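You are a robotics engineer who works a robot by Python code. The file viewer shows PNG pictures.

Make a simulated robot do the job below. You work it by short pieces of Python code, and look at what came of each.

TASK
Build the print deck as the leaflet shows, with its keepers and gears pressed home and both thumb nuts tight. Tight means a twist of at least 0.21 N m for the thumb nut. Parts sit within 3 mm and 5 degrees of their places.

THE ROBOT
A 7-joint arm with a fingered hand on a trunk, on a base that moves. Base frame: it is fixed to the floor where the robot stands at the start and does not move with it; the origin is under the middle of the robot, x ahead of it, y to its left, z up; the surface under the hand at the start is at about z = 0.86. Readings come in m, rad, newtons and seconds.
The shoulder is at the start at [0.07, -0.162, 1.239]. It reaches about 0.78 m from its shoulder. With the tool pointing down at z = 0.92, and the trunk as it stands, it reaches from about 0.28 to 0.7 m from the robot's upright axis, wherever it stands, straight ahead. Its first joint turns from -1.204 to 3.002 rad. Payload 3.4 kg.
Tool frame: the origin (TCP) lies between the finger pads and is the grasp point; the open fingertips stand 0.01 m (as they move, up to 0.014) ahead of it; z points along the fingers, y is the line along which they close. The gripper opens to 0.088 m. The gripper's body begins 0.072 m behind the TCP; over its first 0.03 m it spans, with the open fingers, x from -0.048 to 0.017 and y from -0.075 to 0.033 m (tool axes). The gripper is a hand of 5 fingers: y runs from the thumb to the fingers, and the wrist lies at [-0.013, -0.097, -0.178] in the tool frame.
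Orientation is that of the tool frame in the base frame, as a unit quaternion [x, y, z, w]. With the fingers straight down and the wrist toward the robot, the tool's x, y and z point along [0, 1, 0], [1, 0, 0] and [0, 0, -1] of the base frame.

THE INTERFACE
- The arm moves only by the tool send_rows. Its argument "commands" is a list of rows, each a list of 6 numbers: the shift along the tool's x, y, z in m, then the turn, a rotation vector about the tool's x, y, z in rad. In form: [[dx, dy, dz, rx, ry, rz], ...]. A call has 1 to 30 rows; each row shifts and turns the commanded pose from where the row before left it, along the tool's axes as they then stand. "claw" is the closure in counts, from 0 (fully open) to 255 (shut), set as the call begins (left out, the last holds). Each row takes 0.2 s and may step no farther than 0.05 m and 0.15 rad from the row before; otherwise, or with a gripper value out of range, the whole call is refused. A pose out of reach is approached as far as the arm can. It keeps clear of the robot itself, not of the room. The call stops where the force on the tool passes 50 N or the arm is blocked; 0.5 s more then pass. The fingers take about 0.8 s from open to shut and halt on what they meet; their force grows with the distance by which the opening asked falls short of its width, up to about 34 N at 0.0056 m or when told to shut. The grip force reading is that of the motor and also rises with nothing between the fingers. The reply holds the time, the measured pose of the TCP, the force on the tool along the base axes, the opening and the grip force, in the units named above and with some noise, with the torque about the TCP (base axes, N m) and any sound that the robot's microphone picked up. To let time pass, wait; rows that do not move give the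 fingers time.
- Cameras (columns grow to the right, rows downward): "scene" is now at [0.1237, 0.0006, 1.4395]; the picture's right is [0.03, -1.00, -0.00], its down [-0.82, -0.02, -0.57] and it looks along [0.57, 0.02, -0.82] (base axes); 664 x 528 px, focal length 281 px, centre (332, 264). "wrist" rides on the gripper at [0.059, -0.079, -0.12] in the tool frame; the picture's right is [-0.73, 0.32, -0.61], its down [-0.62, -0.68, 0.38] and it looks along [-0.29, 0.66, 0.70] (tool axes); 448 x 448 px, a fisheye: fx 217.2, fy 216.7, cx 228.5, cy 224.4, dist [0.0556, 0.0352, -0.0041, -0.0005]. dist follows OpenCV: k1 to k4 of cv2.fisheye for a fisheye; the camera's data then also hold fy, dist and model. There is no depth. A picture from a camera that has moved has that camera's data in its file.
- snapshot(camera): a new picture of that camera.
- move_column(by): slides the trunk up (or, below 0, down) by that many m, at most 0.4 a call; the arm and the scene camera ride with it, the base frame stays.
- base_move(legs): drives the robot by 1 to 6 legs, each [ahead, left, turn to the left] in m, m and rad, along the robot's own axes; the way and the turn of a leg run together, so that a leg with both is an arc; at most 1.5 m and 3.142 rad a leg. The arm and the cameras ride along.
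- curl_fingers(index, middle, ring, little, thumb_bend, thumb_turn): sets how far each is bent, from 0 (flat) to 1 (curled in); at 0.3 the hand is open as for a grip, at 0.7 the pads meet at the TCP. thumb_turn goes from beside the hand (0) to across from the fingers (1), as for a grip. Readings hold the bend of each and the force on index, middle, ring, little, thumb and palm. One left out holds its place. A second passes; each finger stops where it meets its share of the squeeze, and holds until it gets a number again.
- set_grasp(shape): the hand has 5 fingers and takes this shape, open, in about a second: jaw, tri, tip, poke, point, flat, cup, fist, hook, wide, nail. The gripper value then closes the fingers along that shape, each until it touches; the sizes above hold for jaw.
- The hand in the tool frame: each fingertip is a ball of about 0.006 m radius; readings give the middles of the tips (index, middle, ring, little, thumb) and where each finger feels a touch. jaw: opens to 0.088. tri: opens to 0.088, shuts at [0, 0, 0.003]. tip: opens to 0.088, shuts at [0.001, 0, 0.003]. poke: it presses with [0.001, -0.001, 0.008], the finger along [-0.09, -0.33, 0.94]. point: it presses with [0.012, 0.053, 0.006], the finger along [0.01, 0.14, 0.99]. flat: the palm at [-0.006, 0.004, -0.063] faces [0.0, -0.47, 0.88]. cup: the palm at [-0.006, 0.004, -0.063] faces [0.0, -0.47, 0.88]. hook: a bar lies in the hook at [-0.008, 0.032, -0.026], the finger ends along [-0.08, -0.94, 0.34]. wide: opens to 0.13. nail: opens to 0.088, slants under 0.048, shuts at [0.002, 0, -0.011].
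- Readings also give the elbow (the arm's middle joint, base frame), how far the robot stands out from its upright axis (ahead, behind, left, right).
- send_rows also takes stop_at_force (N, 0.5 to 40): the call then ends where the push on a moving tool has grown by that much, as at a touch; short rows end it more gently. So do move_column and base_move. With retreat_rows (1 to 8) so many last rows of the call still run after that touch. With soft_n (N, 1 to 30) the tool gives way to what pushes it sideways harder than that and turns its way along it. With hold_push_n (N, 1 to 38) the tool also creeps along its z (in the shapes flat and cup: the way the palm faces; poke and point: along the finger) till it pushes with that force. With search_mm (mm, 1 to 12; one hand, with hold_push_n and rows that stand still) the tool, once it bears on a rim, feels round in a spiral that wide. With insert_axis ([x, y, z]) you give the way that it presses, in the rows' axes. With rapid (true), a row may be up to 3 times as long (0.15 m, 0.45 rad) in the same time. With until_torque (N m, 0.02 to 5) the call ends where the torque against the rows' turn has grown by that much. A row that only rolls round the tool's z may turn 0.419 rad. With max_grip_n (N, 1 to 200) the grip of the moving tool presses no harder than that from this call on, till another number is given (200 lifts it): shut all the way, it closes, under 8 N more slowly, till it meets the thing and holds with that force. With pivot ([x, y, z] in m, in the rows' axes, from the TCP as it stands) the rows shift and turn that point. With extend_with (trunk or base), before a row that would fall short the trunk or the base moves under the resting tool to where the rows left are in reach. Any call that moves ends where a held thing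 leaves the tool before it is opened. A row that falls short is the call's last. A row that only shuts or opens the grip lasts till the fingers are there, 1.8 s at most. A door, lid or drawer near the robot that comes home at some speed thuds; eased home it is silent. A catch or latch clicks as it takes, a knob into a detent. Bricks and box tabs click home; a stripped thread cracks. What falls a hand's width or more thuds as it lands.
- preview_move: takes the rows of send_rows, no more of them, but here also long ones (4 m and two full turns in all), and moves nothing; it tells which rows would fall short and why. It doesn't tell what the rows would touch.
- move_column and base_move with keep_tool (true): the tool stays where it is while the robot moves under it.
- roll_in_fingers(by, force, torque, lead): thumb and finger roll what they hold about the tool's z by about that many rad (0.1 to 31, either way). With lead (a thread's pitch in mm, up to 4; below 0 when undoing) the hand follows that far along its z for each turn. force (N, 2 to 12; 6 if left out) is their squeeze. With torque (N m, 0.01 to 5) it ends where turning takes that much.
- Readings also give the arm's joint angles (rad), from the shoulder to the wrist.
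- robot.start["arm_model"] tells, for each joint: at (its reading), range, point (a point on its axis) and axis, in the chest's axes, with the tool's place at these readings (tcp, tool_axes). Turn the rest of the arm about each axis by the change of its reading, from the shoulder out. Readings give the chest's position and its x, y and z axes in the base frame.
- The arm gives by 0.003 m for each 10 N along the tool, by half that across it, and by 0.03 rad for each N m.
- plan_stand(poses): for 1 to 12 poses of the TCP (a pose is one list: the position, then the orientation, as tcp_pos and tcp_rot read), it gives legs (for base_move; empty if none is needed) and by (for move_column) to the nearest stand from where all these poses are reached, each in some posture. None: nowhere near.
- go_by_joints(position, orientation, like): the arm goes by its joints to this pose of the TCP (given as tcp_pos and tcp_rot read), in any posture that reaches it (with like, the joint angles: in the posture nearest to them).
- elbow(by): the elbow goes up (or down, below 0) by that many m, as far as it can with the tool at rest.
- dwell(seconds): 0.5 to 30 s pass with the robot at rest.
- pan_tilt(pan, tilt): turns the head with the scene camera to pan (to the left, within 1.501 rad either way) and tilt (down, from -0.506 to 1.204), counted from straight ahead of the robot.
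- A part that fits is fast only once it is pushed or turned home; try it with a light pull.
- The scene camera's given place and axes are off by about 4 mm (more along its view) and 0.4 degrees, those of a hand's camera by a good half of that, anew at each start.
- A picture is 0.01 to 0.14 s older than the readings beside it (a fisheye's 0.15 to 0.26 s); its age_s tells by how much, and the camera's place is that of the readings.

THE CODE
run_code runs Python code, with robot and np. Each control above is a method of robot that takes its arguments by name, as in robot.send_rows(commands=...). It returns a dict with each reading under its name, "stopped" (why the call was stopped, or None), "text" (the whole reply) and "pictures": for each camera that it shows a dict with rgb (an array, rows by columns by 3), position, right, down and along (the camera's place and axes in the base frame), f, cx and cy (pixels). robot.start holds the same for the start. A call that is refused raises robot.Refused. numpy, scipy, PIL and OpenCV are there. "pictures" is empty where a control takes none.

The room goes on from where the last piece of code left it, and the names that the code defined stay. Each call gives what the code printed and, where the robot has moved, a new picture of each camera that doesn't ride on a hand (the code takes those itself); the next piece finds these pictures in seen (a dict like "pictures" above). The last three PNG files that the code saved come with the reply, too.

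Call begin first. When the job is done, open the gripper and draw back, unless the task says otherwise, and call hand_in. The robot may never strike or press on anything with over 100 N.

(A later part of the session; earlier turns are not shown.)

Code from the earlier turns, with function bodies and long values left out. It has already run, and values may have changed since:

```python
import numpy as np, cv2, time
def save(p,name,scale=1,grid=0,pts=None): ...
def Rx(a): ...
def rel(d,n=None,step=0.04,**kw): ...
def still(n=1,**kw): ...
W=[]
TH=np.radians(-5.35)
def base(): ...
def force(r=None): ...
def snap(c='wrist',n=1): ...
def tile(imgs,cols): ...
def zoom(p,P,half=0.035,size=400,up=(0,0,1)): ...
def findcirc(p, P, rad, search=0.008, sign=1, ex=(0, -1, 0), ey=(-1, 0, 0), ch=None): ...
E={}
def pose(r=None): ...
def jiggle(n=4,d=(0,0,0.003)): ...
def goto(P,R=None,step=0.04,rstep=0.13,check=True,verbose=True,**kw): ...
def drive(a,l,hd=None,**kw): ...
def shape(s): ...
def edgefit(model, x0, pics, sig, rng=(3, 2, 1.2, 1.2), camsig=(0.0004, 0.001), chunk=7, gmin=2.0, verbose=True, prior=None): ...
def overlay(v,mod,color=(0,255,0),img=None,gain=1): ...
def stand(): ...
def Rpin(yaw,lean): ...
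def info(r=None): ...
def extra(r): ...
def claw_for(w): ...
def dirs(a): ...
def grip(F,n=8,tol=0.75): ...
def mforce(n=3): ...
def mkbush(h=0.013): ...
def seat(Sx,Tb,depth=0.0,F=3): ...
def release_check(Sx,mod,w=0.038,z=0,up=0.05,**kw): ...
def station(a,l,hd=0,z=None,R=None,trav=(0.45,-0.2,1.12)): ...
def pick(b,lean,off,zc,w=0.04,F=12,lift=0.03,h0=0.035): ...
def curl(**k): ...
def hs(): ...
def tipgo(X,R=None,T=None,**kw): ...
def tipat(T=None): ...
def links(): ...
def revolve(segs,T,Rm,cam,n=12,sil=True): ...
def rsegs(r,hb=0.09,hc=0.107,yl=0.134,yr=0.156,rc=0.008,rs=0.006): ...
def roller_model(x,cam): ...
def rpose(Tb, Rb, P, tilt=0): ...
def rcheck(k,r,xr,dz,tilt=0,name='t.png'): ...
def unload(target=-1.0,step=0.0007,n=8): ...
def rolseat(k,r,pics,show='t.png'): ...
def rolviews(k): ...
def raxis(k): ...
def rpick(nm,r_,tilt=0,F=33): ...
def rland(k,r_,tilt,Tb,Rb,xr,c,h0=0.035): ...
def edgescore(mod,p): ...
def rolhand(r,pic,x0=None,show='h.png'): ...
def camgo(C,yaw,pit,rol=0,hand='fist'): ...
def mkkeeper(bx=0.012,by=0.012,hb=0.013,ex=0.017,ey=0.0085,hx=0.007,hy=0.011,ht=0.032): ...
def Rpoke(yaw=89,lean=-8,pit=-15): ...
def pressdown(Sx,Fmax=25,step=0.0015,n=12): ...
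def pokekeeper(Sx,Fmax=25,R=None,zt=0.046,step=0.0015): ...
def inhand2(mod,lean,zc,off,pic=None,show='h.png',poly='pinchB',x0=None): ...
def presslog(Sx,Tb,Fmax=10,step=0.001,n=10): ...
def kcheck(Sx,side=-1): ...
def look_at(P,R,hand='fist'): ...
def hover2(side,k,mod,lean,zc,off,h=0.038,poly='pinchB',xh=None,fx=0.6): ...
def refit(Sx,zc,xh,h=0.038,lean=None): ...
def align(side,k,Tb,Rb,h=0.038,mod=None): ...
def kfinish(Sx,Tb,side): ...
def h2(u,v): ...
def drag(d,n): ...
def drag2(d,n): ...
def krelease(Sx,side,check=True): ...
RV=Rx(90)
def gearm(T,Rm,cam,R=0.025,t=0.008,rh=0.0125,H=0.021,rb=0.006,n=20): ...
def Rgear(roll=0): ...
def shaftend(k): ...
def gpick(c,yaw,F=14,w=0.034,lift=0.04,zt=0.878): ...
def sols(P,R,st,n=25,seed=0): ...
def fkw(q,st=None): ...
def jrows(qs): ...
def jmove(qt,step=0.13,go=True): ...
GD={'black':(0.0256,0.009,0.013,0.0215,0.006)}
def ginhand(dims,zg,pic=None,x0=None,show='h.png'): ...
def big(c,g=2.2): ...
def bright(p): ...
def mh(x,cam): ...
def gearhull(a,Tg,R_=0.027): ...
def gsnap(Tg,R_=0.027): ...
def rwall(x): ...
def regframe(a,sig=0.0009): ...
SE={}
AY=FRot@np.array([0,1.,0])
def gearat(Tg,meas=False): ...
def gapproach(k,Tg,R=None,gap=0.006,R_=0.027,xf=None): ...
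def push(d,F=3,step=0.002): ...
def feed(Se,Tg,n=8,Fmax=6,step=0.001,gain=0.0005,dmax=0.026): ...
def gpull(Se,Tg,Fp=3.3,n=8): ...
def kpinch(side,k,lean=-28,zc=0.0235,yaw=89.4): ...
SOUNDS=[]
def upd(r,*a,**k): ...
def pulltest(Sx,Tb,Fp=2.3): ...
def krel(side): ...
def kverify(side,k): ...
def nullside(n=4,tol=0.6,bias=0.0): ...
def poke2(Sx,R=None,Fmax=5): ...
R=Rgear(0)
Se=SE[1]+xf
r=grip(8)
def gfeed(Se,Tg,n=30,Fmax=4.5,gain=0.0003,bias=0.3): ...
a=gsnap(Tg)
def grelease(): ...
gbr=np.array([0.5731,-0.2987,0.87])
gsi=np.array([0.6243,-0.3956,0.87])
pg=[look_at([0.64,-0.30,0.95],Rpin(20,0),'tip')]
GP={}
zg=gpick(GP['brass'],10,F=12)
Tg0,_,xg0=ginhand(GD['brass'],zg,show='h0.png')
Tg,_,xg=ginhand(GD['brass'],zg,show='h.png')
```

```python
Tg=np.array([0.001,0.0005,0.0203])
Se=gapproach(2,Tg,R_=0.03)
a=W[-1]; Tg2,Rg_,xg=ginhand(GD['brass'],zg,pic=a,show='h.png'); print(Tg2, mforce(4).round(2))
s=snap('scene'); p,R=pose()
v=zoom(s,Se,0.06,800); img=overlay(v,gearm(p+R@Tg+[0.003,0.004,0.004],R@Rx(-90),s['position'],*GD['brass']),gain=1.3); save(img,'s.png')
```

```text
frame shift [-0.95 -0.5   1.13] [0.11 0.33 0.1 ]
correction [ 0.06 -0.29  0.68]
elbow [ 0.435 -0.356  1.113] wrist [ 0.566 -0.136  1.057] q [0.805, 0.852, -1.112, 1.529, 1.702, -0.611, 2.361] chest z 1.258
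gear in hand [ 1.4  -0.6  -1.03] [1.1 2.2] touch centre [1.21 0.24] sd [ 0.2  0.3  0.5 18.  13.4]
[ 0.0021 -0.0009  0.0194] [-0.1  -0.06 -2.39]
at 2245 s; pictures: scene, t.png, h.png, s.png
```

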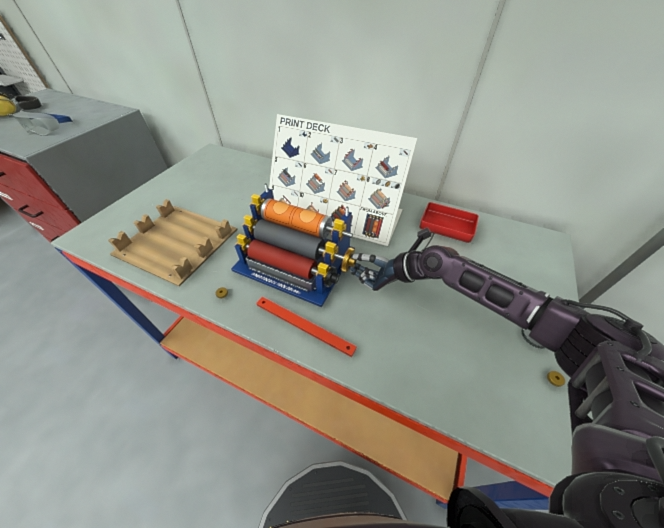

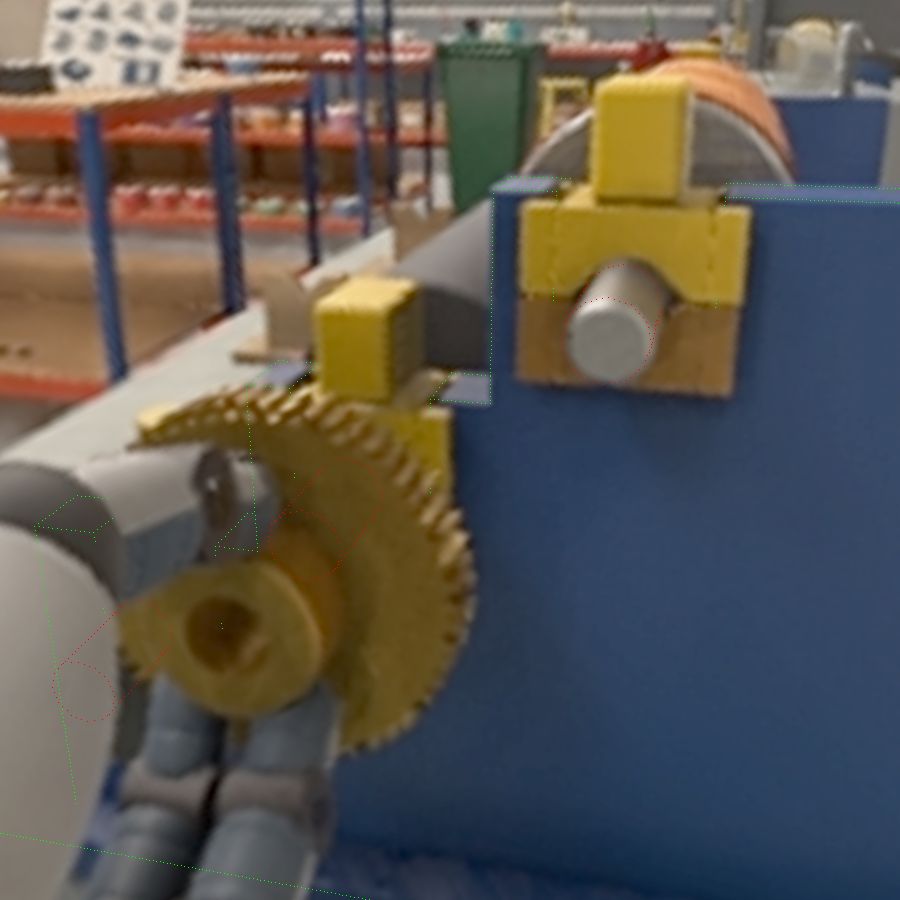

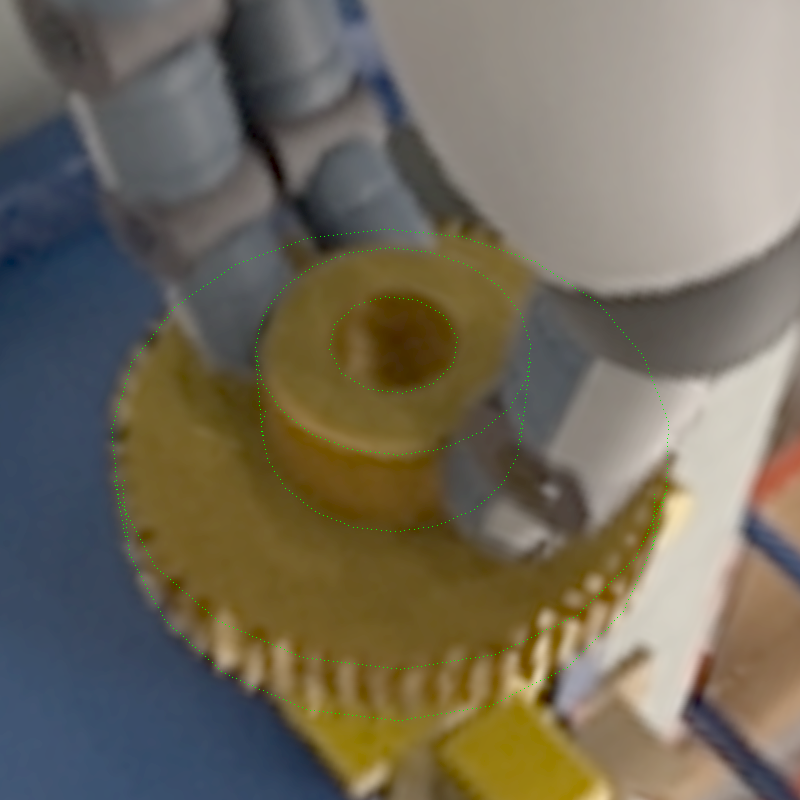

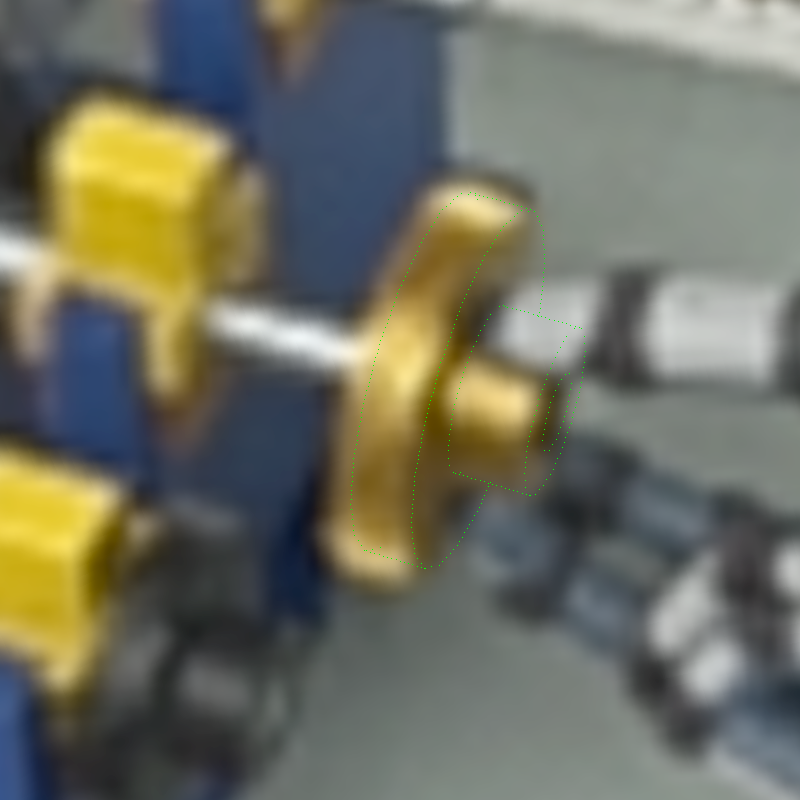

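```python
Tg=np.array([0.0015,0.0001,0.0200]); R=Rgear(0)
goto(Se-AY*0.004-R@Tg,R,verbose=False)
r=push(0.010,2.2,step=0.0015); print(info(r)[:130]); print('depth',((gearat(Tg)-Se)*1000).round(1),mforce(4).round(1))
print(gfeed(Se,Tg,n=6,Fmax=3,bias=-2.1))
a=gsnap(Tg); save(zoom(a,Se,0.045,800),'t.png')
```

```text
est [0.5824 0.0525 0.958 ] meas-est [ 0.8  0.  -0.6] F [-0.4  0.1 -2. ] T [-0.04  0.02  0.02] w 0.0172 ff 11.9 stop stopped in row
depth [-0.   1.3  0.1] [ 0.4  0.2 -1.9]
cmd [-0.   1.3  0.1] meas y 1.2 F [ 0.5  0.3 -2.2]
cmd [0.1 2.8 0.3] meas y 2.9 F [ 0.4  0.1 -2.1]
cmd [0.5 4.1 0.2] meas y 3.2 F [ 1.1 -0.1 -2.2]
cmd [0.9 5.4 0.2] meas y 4.6 F [ 0.3 -0.1 -2.1]
cmd [0.8 6.8 0.3] meas y 5.9 F [ 0.2 -0.6 -1.5]
cmd [0.9 8.5 0.6] meas y 10.0 F [ 0.   0.3 -3.2]
[]
at 2256 s; pictures: scene, t.png
```

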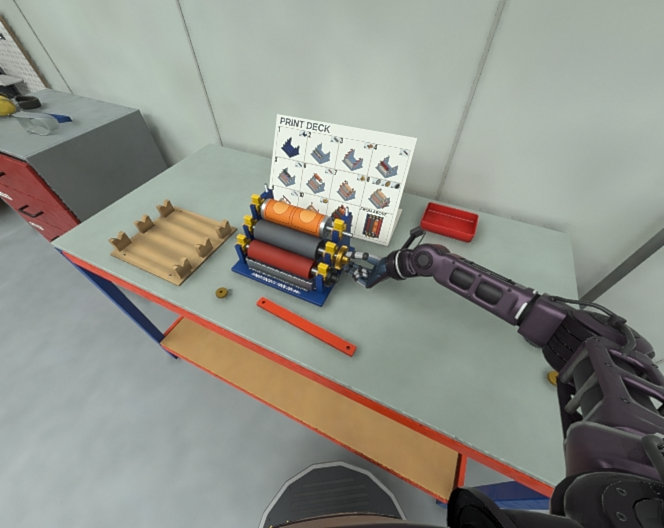

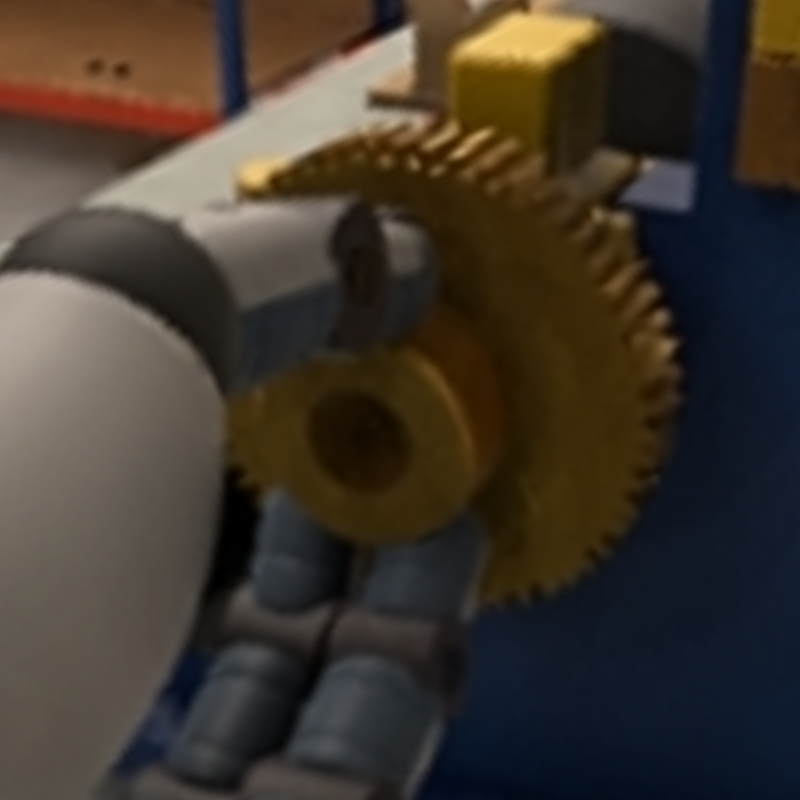

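```python
print(gfeed(Se,Tg,n=24,Fmax=3.8,bias=-2.0))
a=gsnap(Tg); save(zoom(a,Se,0.045,800),'t.png')
```

```text
cmd [ 0.9 10.   0.2] meas y 9.5 F [ 0.4 -0.1 -1.9]
cmd [ 0.9 11.3  0.3] meas y 10.3 F [ 0.8 -0.8 -1.6]
cmd [ 1.2 12.9  0.4] meas y 13.5 F [ 0.7 -0.1 -1.7]
cmd [ 1.5 14.4  0.4] meas y 14.1 F [-0.2 -0.3 -1.5]
cmd [ 1.5 15.9  0.6] meas y 15.6 F [ 0.2 -0.1 -2.6]
cmd [ 1.6 17.3  0.4] meas y 17.1 F [ 0.3 -0.4 -1.5]
cmd [ 1.6 18.9  0.5] meas y 19.5 F [-0.   0.1 -2.4]
cmd [ 1.7 20.4  0.5] meas y 21.1 F [-0.4  0.2 -2.1]
cmd [ 1.6 20.9  0.4] meas y 21.2 F [ 0.1 -0.2 -2.3]
cmd [ 1.6 21.4  0.4] meas y 21.2 F [ 0.5  0.1 -2. ]
cmd [ 1.8 21.9  0.4] meas y 21.2 F [ 0.3  0.  -2.1]
   *** SOUND 2269.9 snap
cmd [ 1.8 22.4  0.4] meas y 21.0 F [ 0.5 -2.3 -1.2]
[(2269.9, 'snap')]
at 2271 s; pictures: scene, t.png
```

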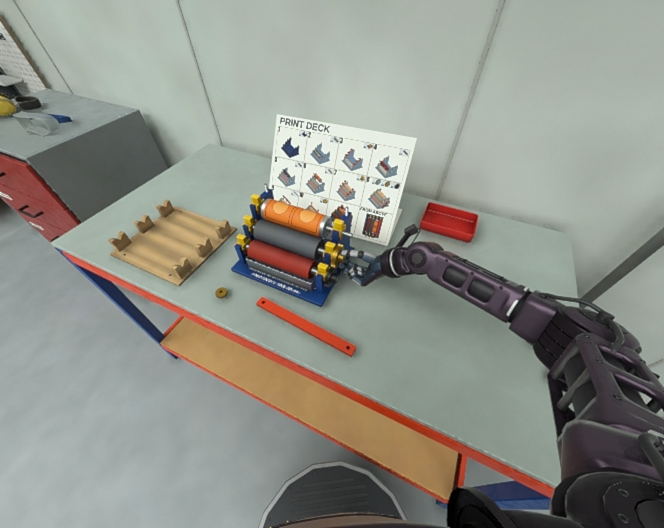

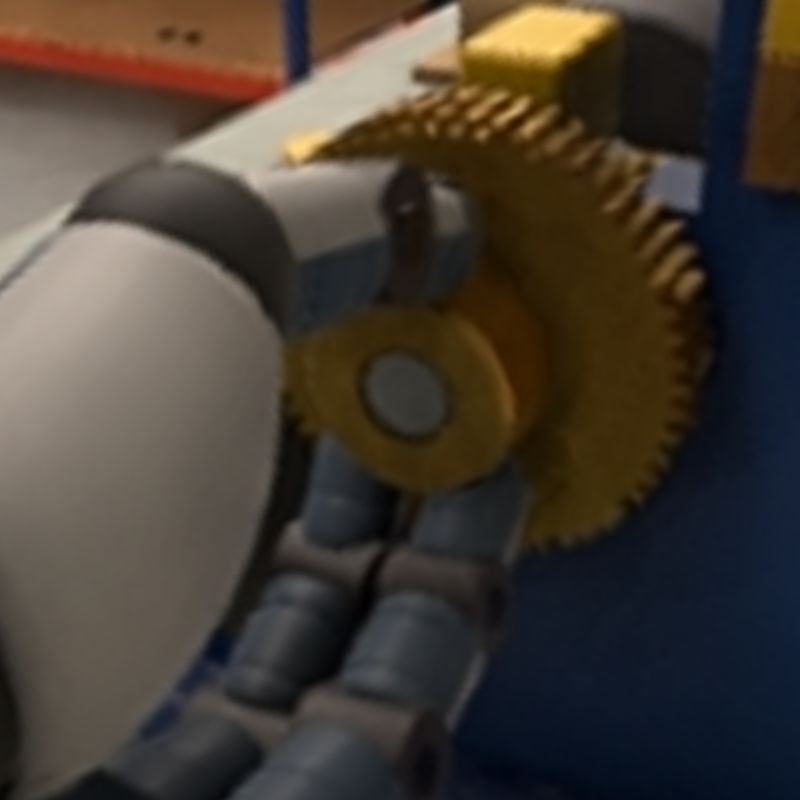

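```python
rel([0,0,-0.0005],meas=False); grelease()
goto([0.57,-0.06,1.0],Rgear(0),verbose=False); goto([0.58,-0.14,1.02],Rpin(20,0),verbose=False); links()
a=look_at([0.68,-0.40,0.95],Rpin(0,0),'tip'); c=findcirc(a,[*GP['silver'],0.8815],0.006,search=0.004); print(c)
cs=(np.array(GP['silver'])+c[0][:2])/2
zg=gpick(cs,0,F=12); print(zg); links()
Tg0,_,xg0=ginhand(GD['silver'],zg,show='h0.png')
goto([0.60,-0.17,0.99],Rpin(10,0),verbose=False); links()
goto([0.61,-0.04,1.0],Rgear(0),verbose=False,rstep=0.1); links(); still(3); jiggle(2)
Tg,_,xg=ginhand(GD['silver'],zg,show='h.png'); print(Tg0,Tg,SOUNDS[-2:])
```

```text
open [0.4 0.2 0.3] None
elbow [ 0.423 -0.44   1.204] wrist [ 0.49  -0.186  1.2  ] q [1.051, 1.232, -1.183, 2.157, 0.78, -1.281, 1.161] chest z 1.258
(array([ 0.6253, -0.3972,  0.8815]), np.float64(0.006054303948504767), np.float64(6.656144167902416))
est [ 0.6254 -0.3963  0.8804] meas-est [1.  0.7 0. ] F [ 0.2  0.7 -0.5] T [ 0.01 -0.02  0.  ] w 0.0342 ff 0.1  stopped in row 10: the force on the tool changed by as much as was asked; the commanded pose now lies on the row's line, as far along as the tool got
est [ 0.6254 -0.3963  0.8812] meas-est [ 1.1  0.9 -0.4] F [ 0.9  0.2 -0.9] T [ 0.01  0.01 -0.02] w 0.0172 ff 11.8 stop None
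   tips [[0.0069, 0.0129, 0.0032], [-0.0064, 0.014, 0.0034], [0.0008, -0.0179, 0.0024]]
   ff [5.3, 6.1, 0.1, 0.0, 10.8, 0.1] touch [[0.005, 0.0104, 0.0033], [-0.006, 0.0107, 0.004], None, None, [-0.0014, -0.0143, 0.0024]] mean force: [-0.06, 0.15, 0.04]
[ 0.02 -0.15 -2.26] est [ 0.6257 -0.3962  0.921 ] meas-est [ 1.   0.4 -0.8] F [ 1.1  0.8 -1.9] T [-0.01  0.03 -0.01] w 0.0172 ff 11.5 stop None
   tips [[0.0069, 0.0129, 0.0032], [-0.0075, 0.0142, 0.0042], [0.0008, -0.0179, 0.0024]]
   ff [5.0, 5.9, 0.0, 0.1, 10.6, 0.1] touch [[0.0052, 0.0096, 0.0028], [-0.007, 0.0113, 0.0027], None, None, [-0.0015, -0.0143, 0.0024]] mean force: [0.01, -0.15, -2.26]
0.021199999999999997
elbow [ 0.346 -0.52   1.257] wrist [ 0.527 -0.412  1.1  ] q [0.667, 1.639, -1.307, 1.754, 0.686, -0.552, 1.302] chest z 1.257
gear in hand [-1.63 -1.02 -0.96] [-0.1  0.8] touch centre [-1.73 -0.86] sd [ 0.2  0.3  0.5 16.5 12.7]
elbow [ 0.418 -0.443  1.193] wrist [ 0.508 -0.198  1.171] q [0.915, 1.229, -1.122, 2.065, 0.691, -1.29, 1.265] chest z 1.261
elbow [ 0.416 -0.408  1.124] wrist [ 0.596 -0.219  1.099] q [0.639, 1.007, -0.775, 1.567, 1.82, -0.838, 2.208] chest z 1.258
gear in hand [-1.36 -1.34 -0.99] [ 0.7 -0.5] touch centre [-1.6  -1.05] sd [ 0.2  0.2  0.5 17.2 13.2]
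[-0.0014 -0.001   0.0202] [-0.0015 -0.0016  0.0202] [(2202.0, 'snap'), (2269.9, 'snap')]
at 2306 s; pictures: scene, h0.png, h.png
```

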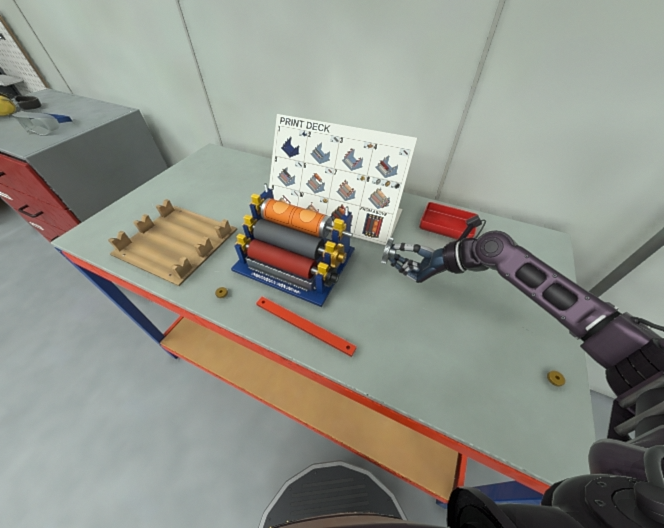

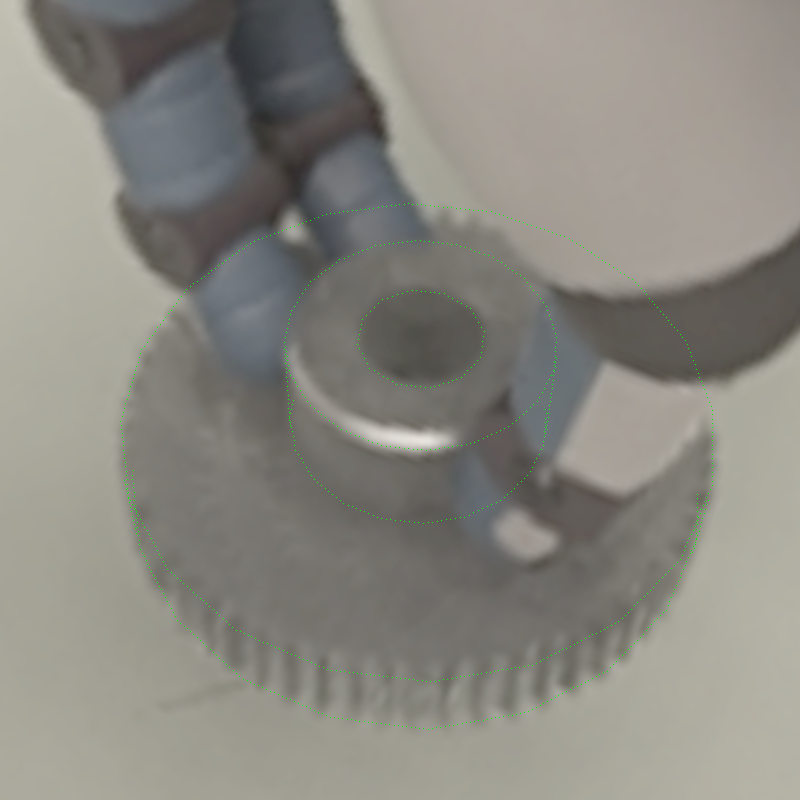

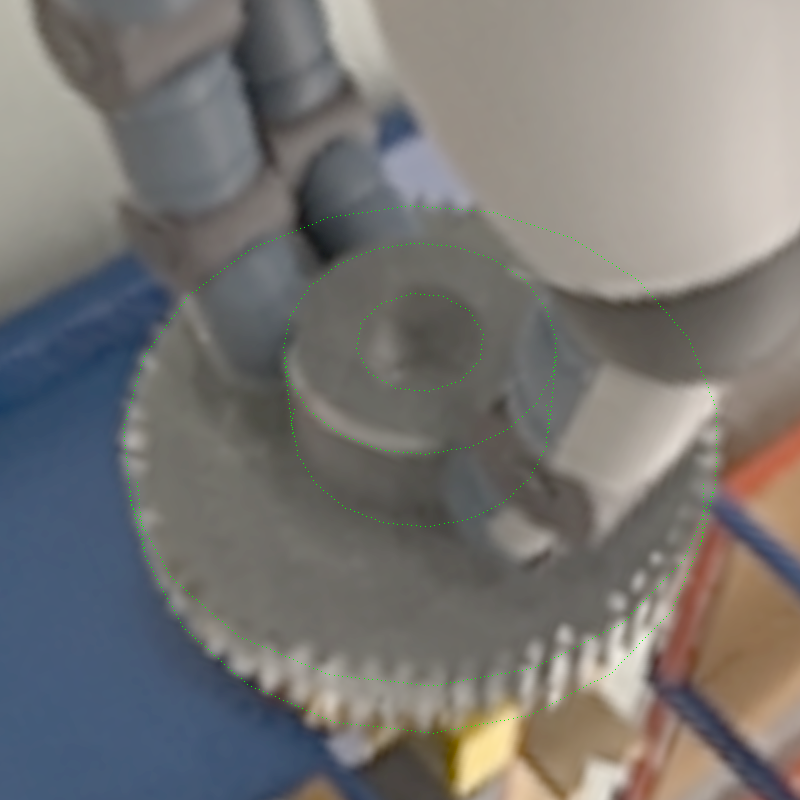

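```python
Tg=np.array([-0.0015,-0.0012,0.0203])
Se=gapproach(3,Tg,R_=0.032)
a=W[-1]; Tg2,Rg_,xg=ginhand(GD['silver'],zg,pic=a,show='h.png'); print(Tg2, mforce(4).round(2))
```

```text
frame shift [0.02 0.33 1.92] [0.23 0.74 0.27]
correction [0.37 0.08 2.03]
elbow [ 0.44  -0.329  1.105] wrist [ 0.616 -0.135  1.092] q [0.803, 0.752, -0.85, 1.351, 1.684, -0.874, 2.255] chest z 1.258
gear in hand [-1.1  -0.84 -0.91] [-0.5 -0. ] touch centre [-1.6  -0.77] sd [ 0.2  0.2  0.5 14.1 12.2]
[-0.0011 -0.0007  0.0203] [-0.23  0.17 -2.33]
at 2314 s; pictures: scene, t.png, h.png
```

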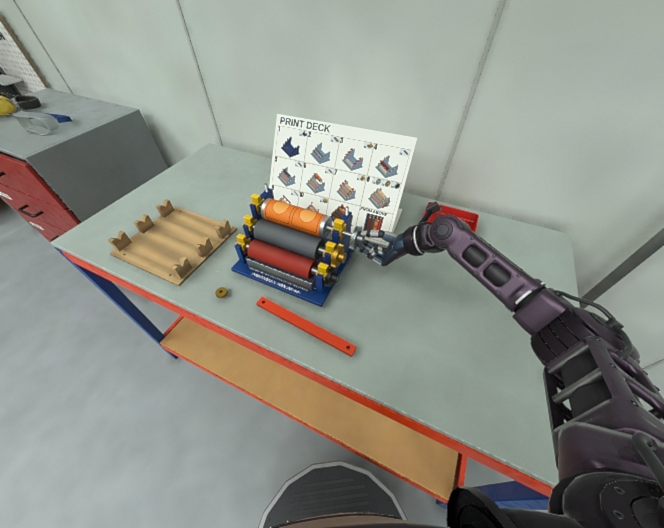

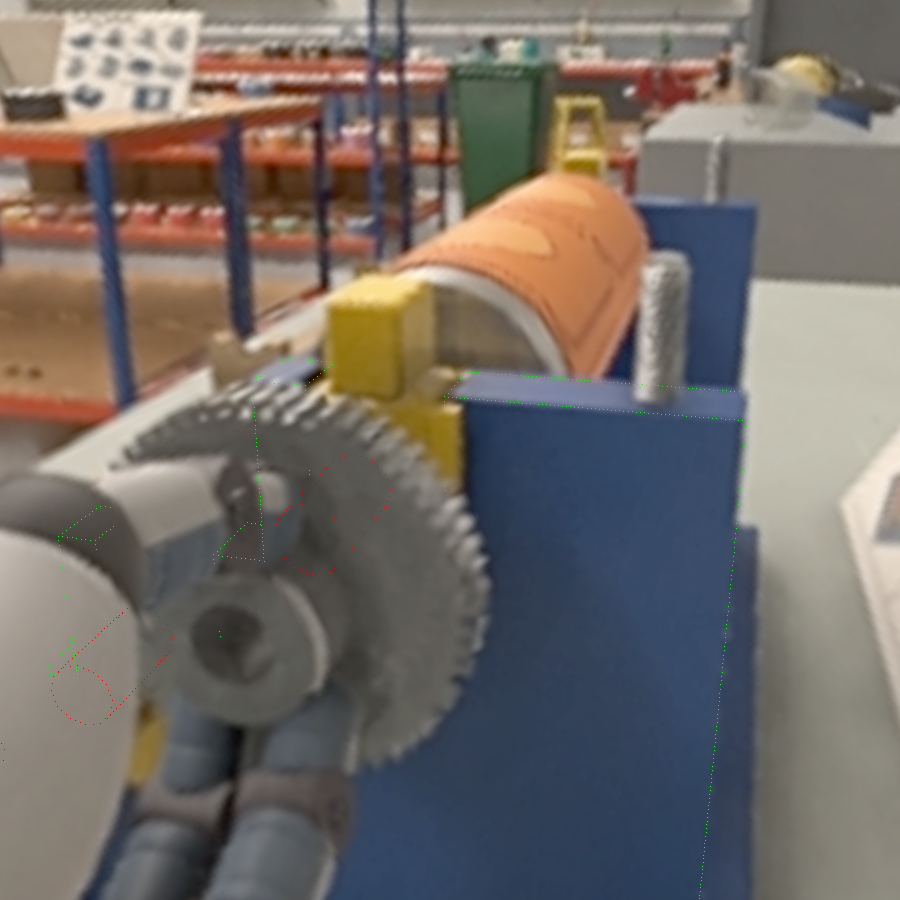

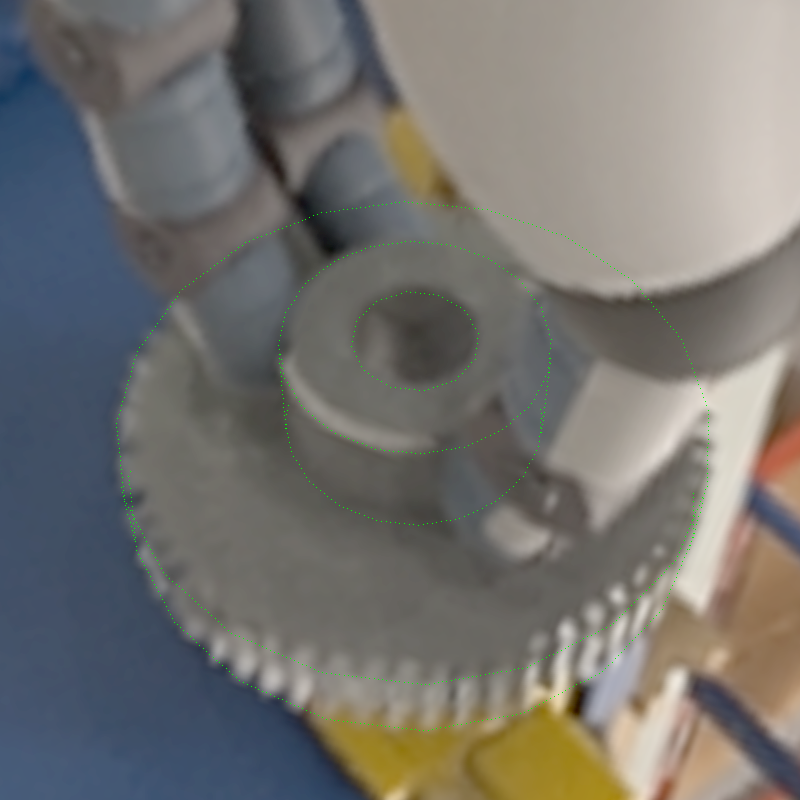

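```python
Tg=np.array([-0.0013,-0.0008,0.0203]); R=Rgear(0)
goto(Se-AY*0.004-R@Tg,R,verbose=False)
r=push(0.008,2.2,step=0.0015); print(info(r)[:130]); print('depth',((gearat(Tg)-Se)*1000).round(1),mforce(4).round(1))
print(gfeed(Se,Tg,n=6,Fmax=2.5,bias=-2.1))
a=gsnap(Tg); save(zoom(a,Se,0.045,800),'t.png')
```

```text
est [0.6313 0.0545 0.9937] meas-est [ 1.1  0.9 -1. ] F [ 1.3 -0.2 -1.9] T [-0.03 -0.05 -0.04] w 0.0181 ff 12.1 stop None
   tips [
depth [ 0.   4.  -0.1] [ 1.2 -0.1 -1.6]
cmd [ 0.   4.  -0.1] meas y 4.8 F [ 0.6  0.3 -1.6]
cmd [0.2 5.6 0.1] meas y 6.9 F [ 0.8 -0.3 -1.3]
cmd [0.4 7.2 0.3] meas y 8.6 F [ 0.  0. -2.]
cmd [0.5 8.7 0.2] meas y 8.0 F [ 0.4 -0.3 -2.3]
cmd [ 0.4 10.2  0.3] meas y 10.9 F [ 0.  -0.  -2.4]
cmd [ 0.5 11.7  0.3] meas y 11.2 F [ 0.1 -0.9 -3.7]
[]
at 2325 s; pictures: scene, t.png
```

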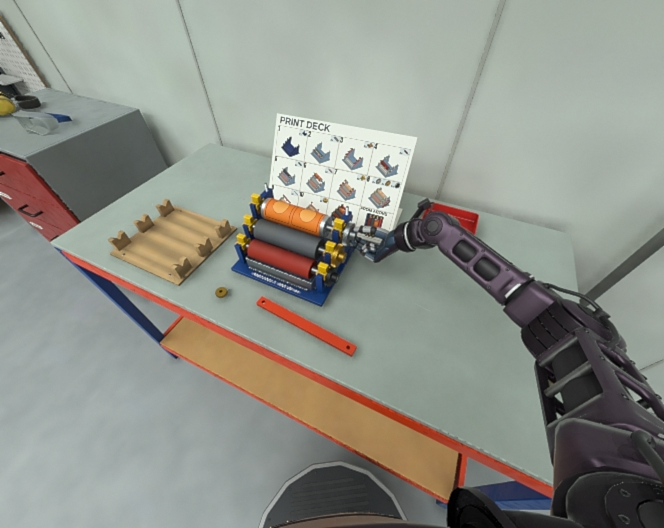

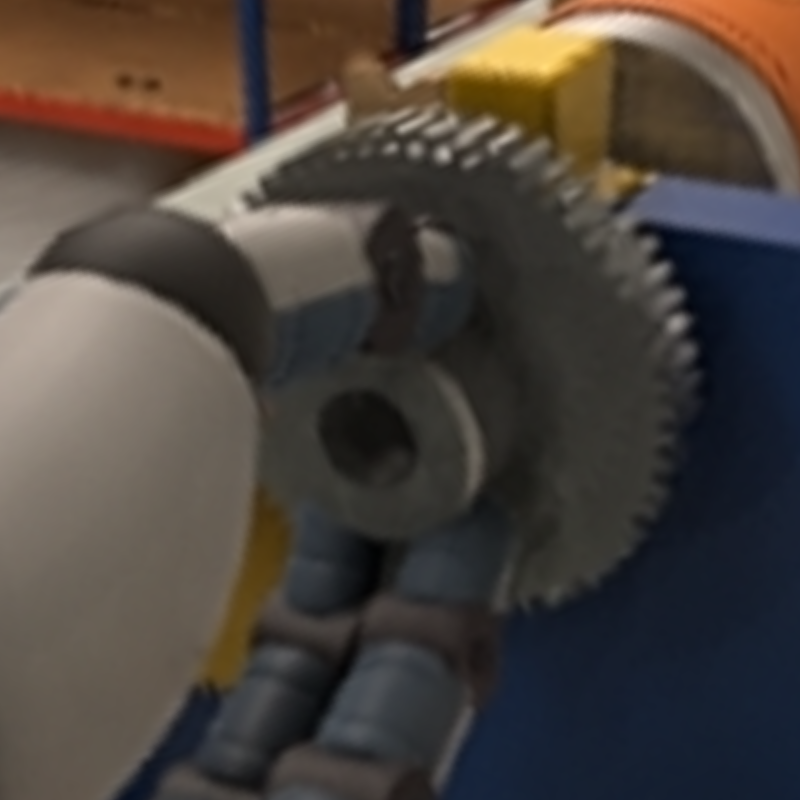

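```python
res_=gfeed(Se,Tg,n=24,Fmax=3.8,bias=-1.9); print(res_)
a=gsnap(Tg); save(zoom(a,Se,0.045,800),'t.png')
```

```text
cmd [ 0.4 13.2 -0.1] meas y 13.9 F [ 0.3  0.2 -2.5]
cmd [ 0.5 14.7 -0.3] meas y 14.4 F [ 0.8  0.1 -2.5]
cmd [ 0.7 16.2 -0.5] meas y 16.9 F [ 1.4  0.4 -1.4]
cmd [ 1.1 17.7 -0.3] meas y 16.9 F [-0.3 -0.2 -1.4]
cmd [ 1.2 19.2 -0.2] meas y 18.4 F [ 0.5 -0.5 -1.2]
cmd [ 1.4 20.7 -0. ] meas y 20.5 F [-0.1 -0.6 -1.2]
cmd [ 1.4 21.2  0.2] meas y 20.5 F [ 0.1 -0.2 -1. ]
cmd [ 1.4 21.7  0.5] meas y 21.6 F [ 0.4  0.2 -2.6]
cmd [ 1.5 22.2  0.3] meas y 21.6 F [ 0.4  0.1 -2.7]
   *** SOUND 2336.3 snap
cmd [ 1.5 22.7  0. ] meas y 22.6 F [ 0.7 -2.  -2. ]
[(2336.3, 'snap')]
at 2337 s; pictures: scene, t.png
```

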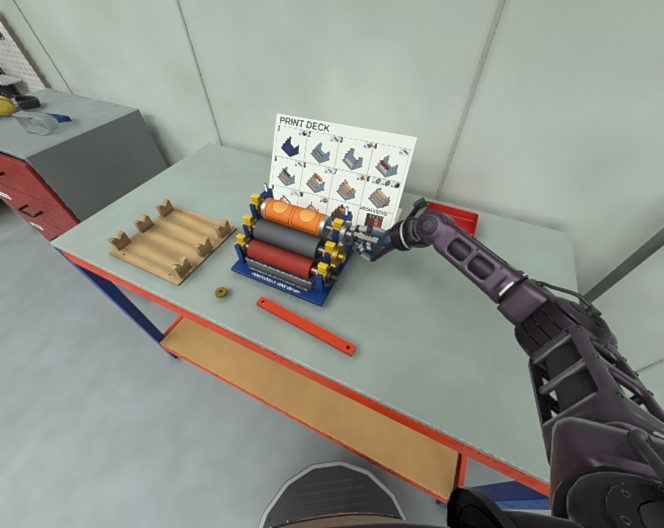

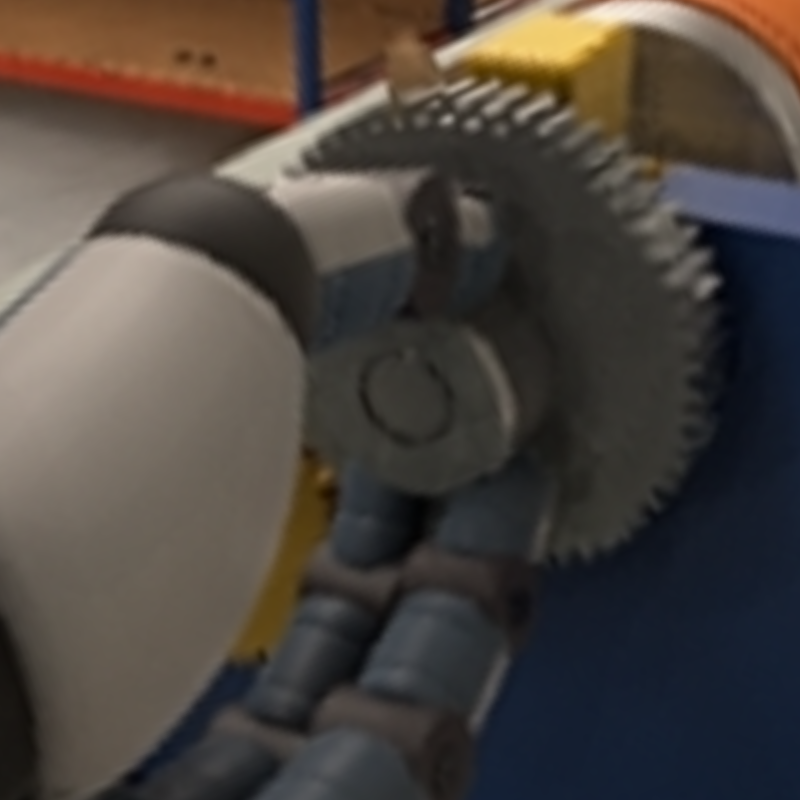

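```python
rel([0,0,-0.0007],meas=False); grelease()
shape('fist')
v1=look_at([0.56,-0.01,0.95],Rgear(0),'fist'); v2=look_at([0.63,-0.0,0.98],Rgear(0),'fist')
save(zoom(v1,SE[2]+[0,0.01,0],0.10,1000),'t.png')
save(zoom(v2,[0.80,0.09,0.93],0.09,1000),'l.png'); print(SOUNDS[-2:])
```

```text
open [0.1 0.1 0. ] None
[(2269.9, 'snap'), (2336.3, 'snap')]
at 2348 s; pictures: scene, t.png, l.png
```

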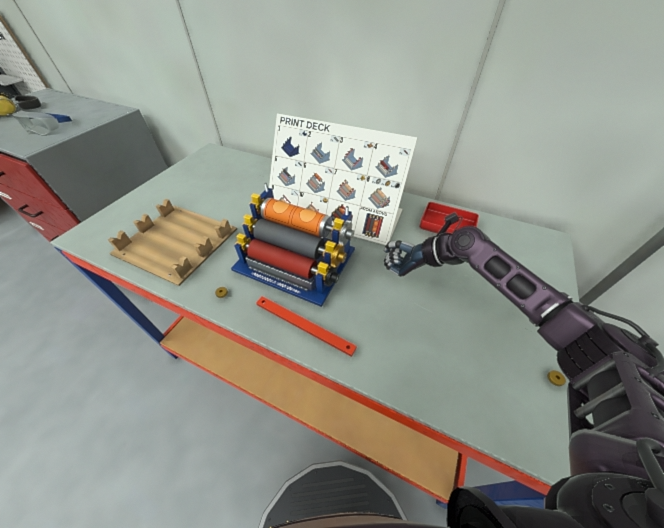

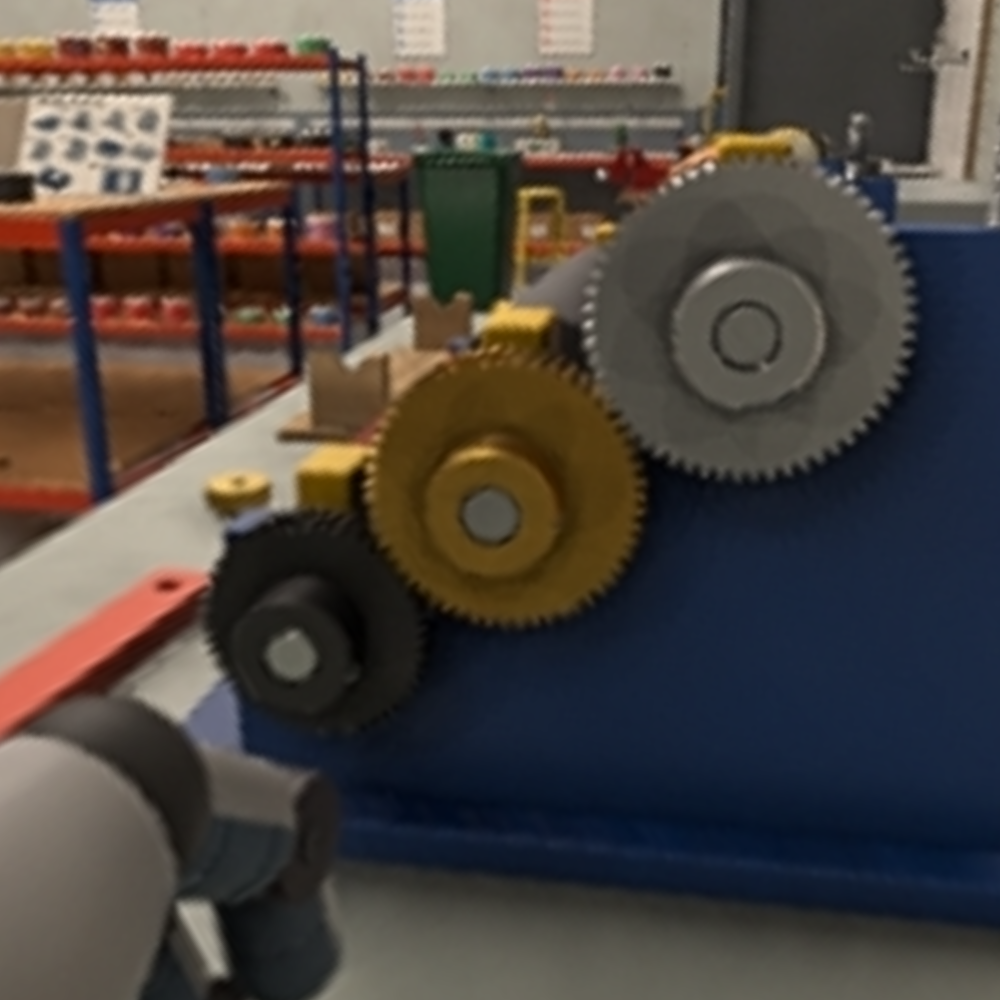

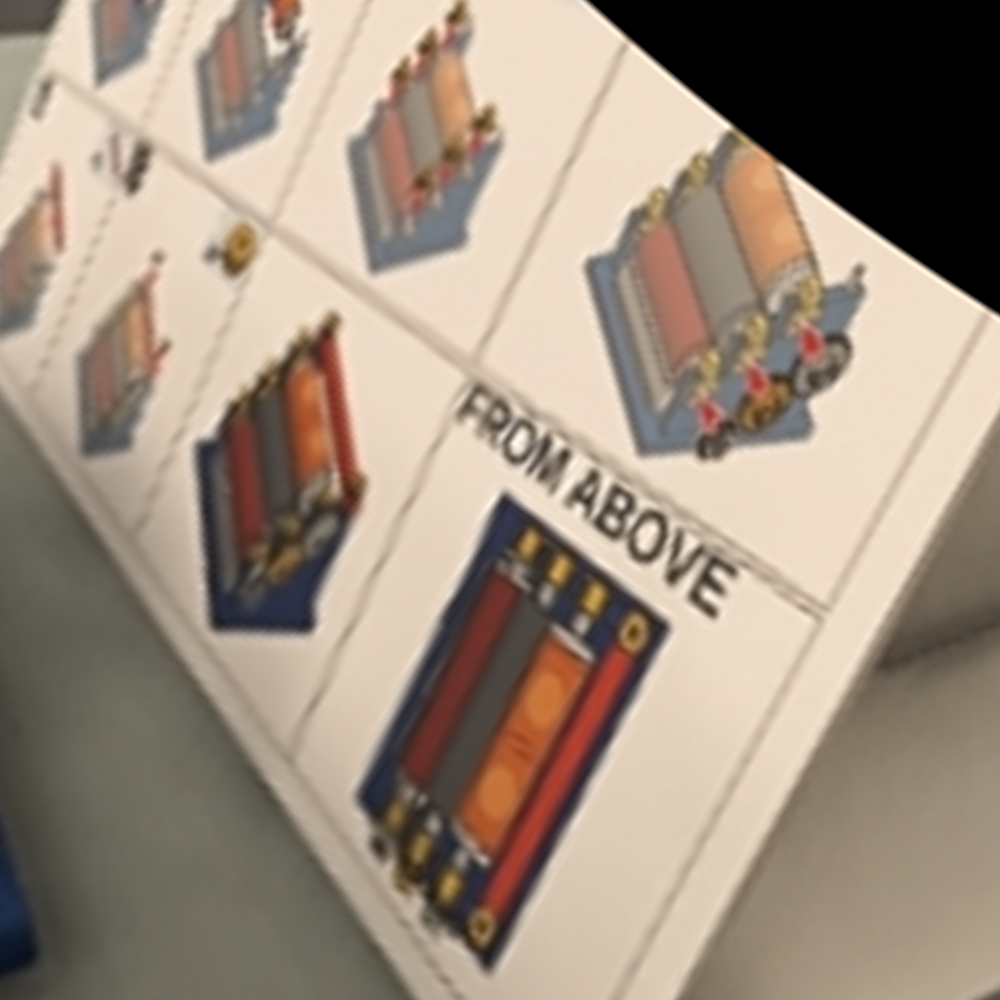

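```python
goto([0.57,-0.06,1.0],Rgear(0),verbose=False); goto([0.58,-0.14,1.04],Rpin(25,0),verbose=False); goto([0.54,-0.10,1.12],Rpin(30,0),verbose=False); links()
drive(0.03,-0.15,base()[2]); drive(0.035,0.28,TH); links(); print(stand(),pose()[0]); upd(robot.pan_tilt(pan=0,tilt=0.9))
bp=[]
bp.append(look_at([0.49,0.14,0.95],Rpin(0,0))); links()
bp.append(look_at([0.48,-0.02,0.94],Rpin(0,0))); links()
save(tile([zoom(bp[0],[0.436,0.227,0.866],0.03,700,up=(1,0,0.3))['rgb'],zoom(bp[1],[0.413,-0.012,0.866],0.03,700,up=(1,0,0.3))['rgb'],zoom(bp[1],[0.436,0.227,0.866],0.03,700,up=(1,0,0.3))['rgb'],zoom(bp[0],[0.413,-0.012,0.866],0.03,700,up=(1,0,0.3))['rgb']],2),'t.png')
```

```text
elbow [ 0.443 -0.419  1.257] wrist [ 0.46  -0.161  1.299] q [1.506, 1.178, -1.335, 2.262, 1.089, -1.419, 1.096] chest z 1.259
drive None a,l,hd 0.0258 -0.1513 24.98 est [ 0.5293 -0.0997  1.1199] meas-est [0. 0. 0.] F [0.4 0.4 0.2] T [ 0.01  0.   -0.01] w 0.0806 ff 0.0 stop None
drive None a,l,hd 0.0398 0.2848 -5.1 est [0.4946 0.0726 1.119 ] meas-est [0. 0. 0.] F [ 0.9 -0.5 -0.2] T [ 0.01 -0.02  0.  ] w 0.0806 ff 0.0 stop None
elbow [ 0.254 -0.154  1.255] wrist [0.397 0.062 1.297] q [1.504, 1.178, -1.333, 2.264, 1.089, -1.419, 1.1] chest z 1.258
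[0.0383 0.2803 0.2507 1.2575] [0.4946 0.0726 1.119 ]
elbow [ 0.302 -0.112  1.184] wrist [0.393 0.128 1.128] q [1.236, 0.941, -1.67, 2.204, 0.534, -1.274, 1.466] chest z 1.253
elbow [ 0.19  -0.177  1.226] wrist [ 0.383 -0.032  1.122] q [1.189, 1.37, -1.674, 2.063, 0.644, -0.794, 1.108] chest z 1.262
at 2367 s; pictures: scene, t.png
```

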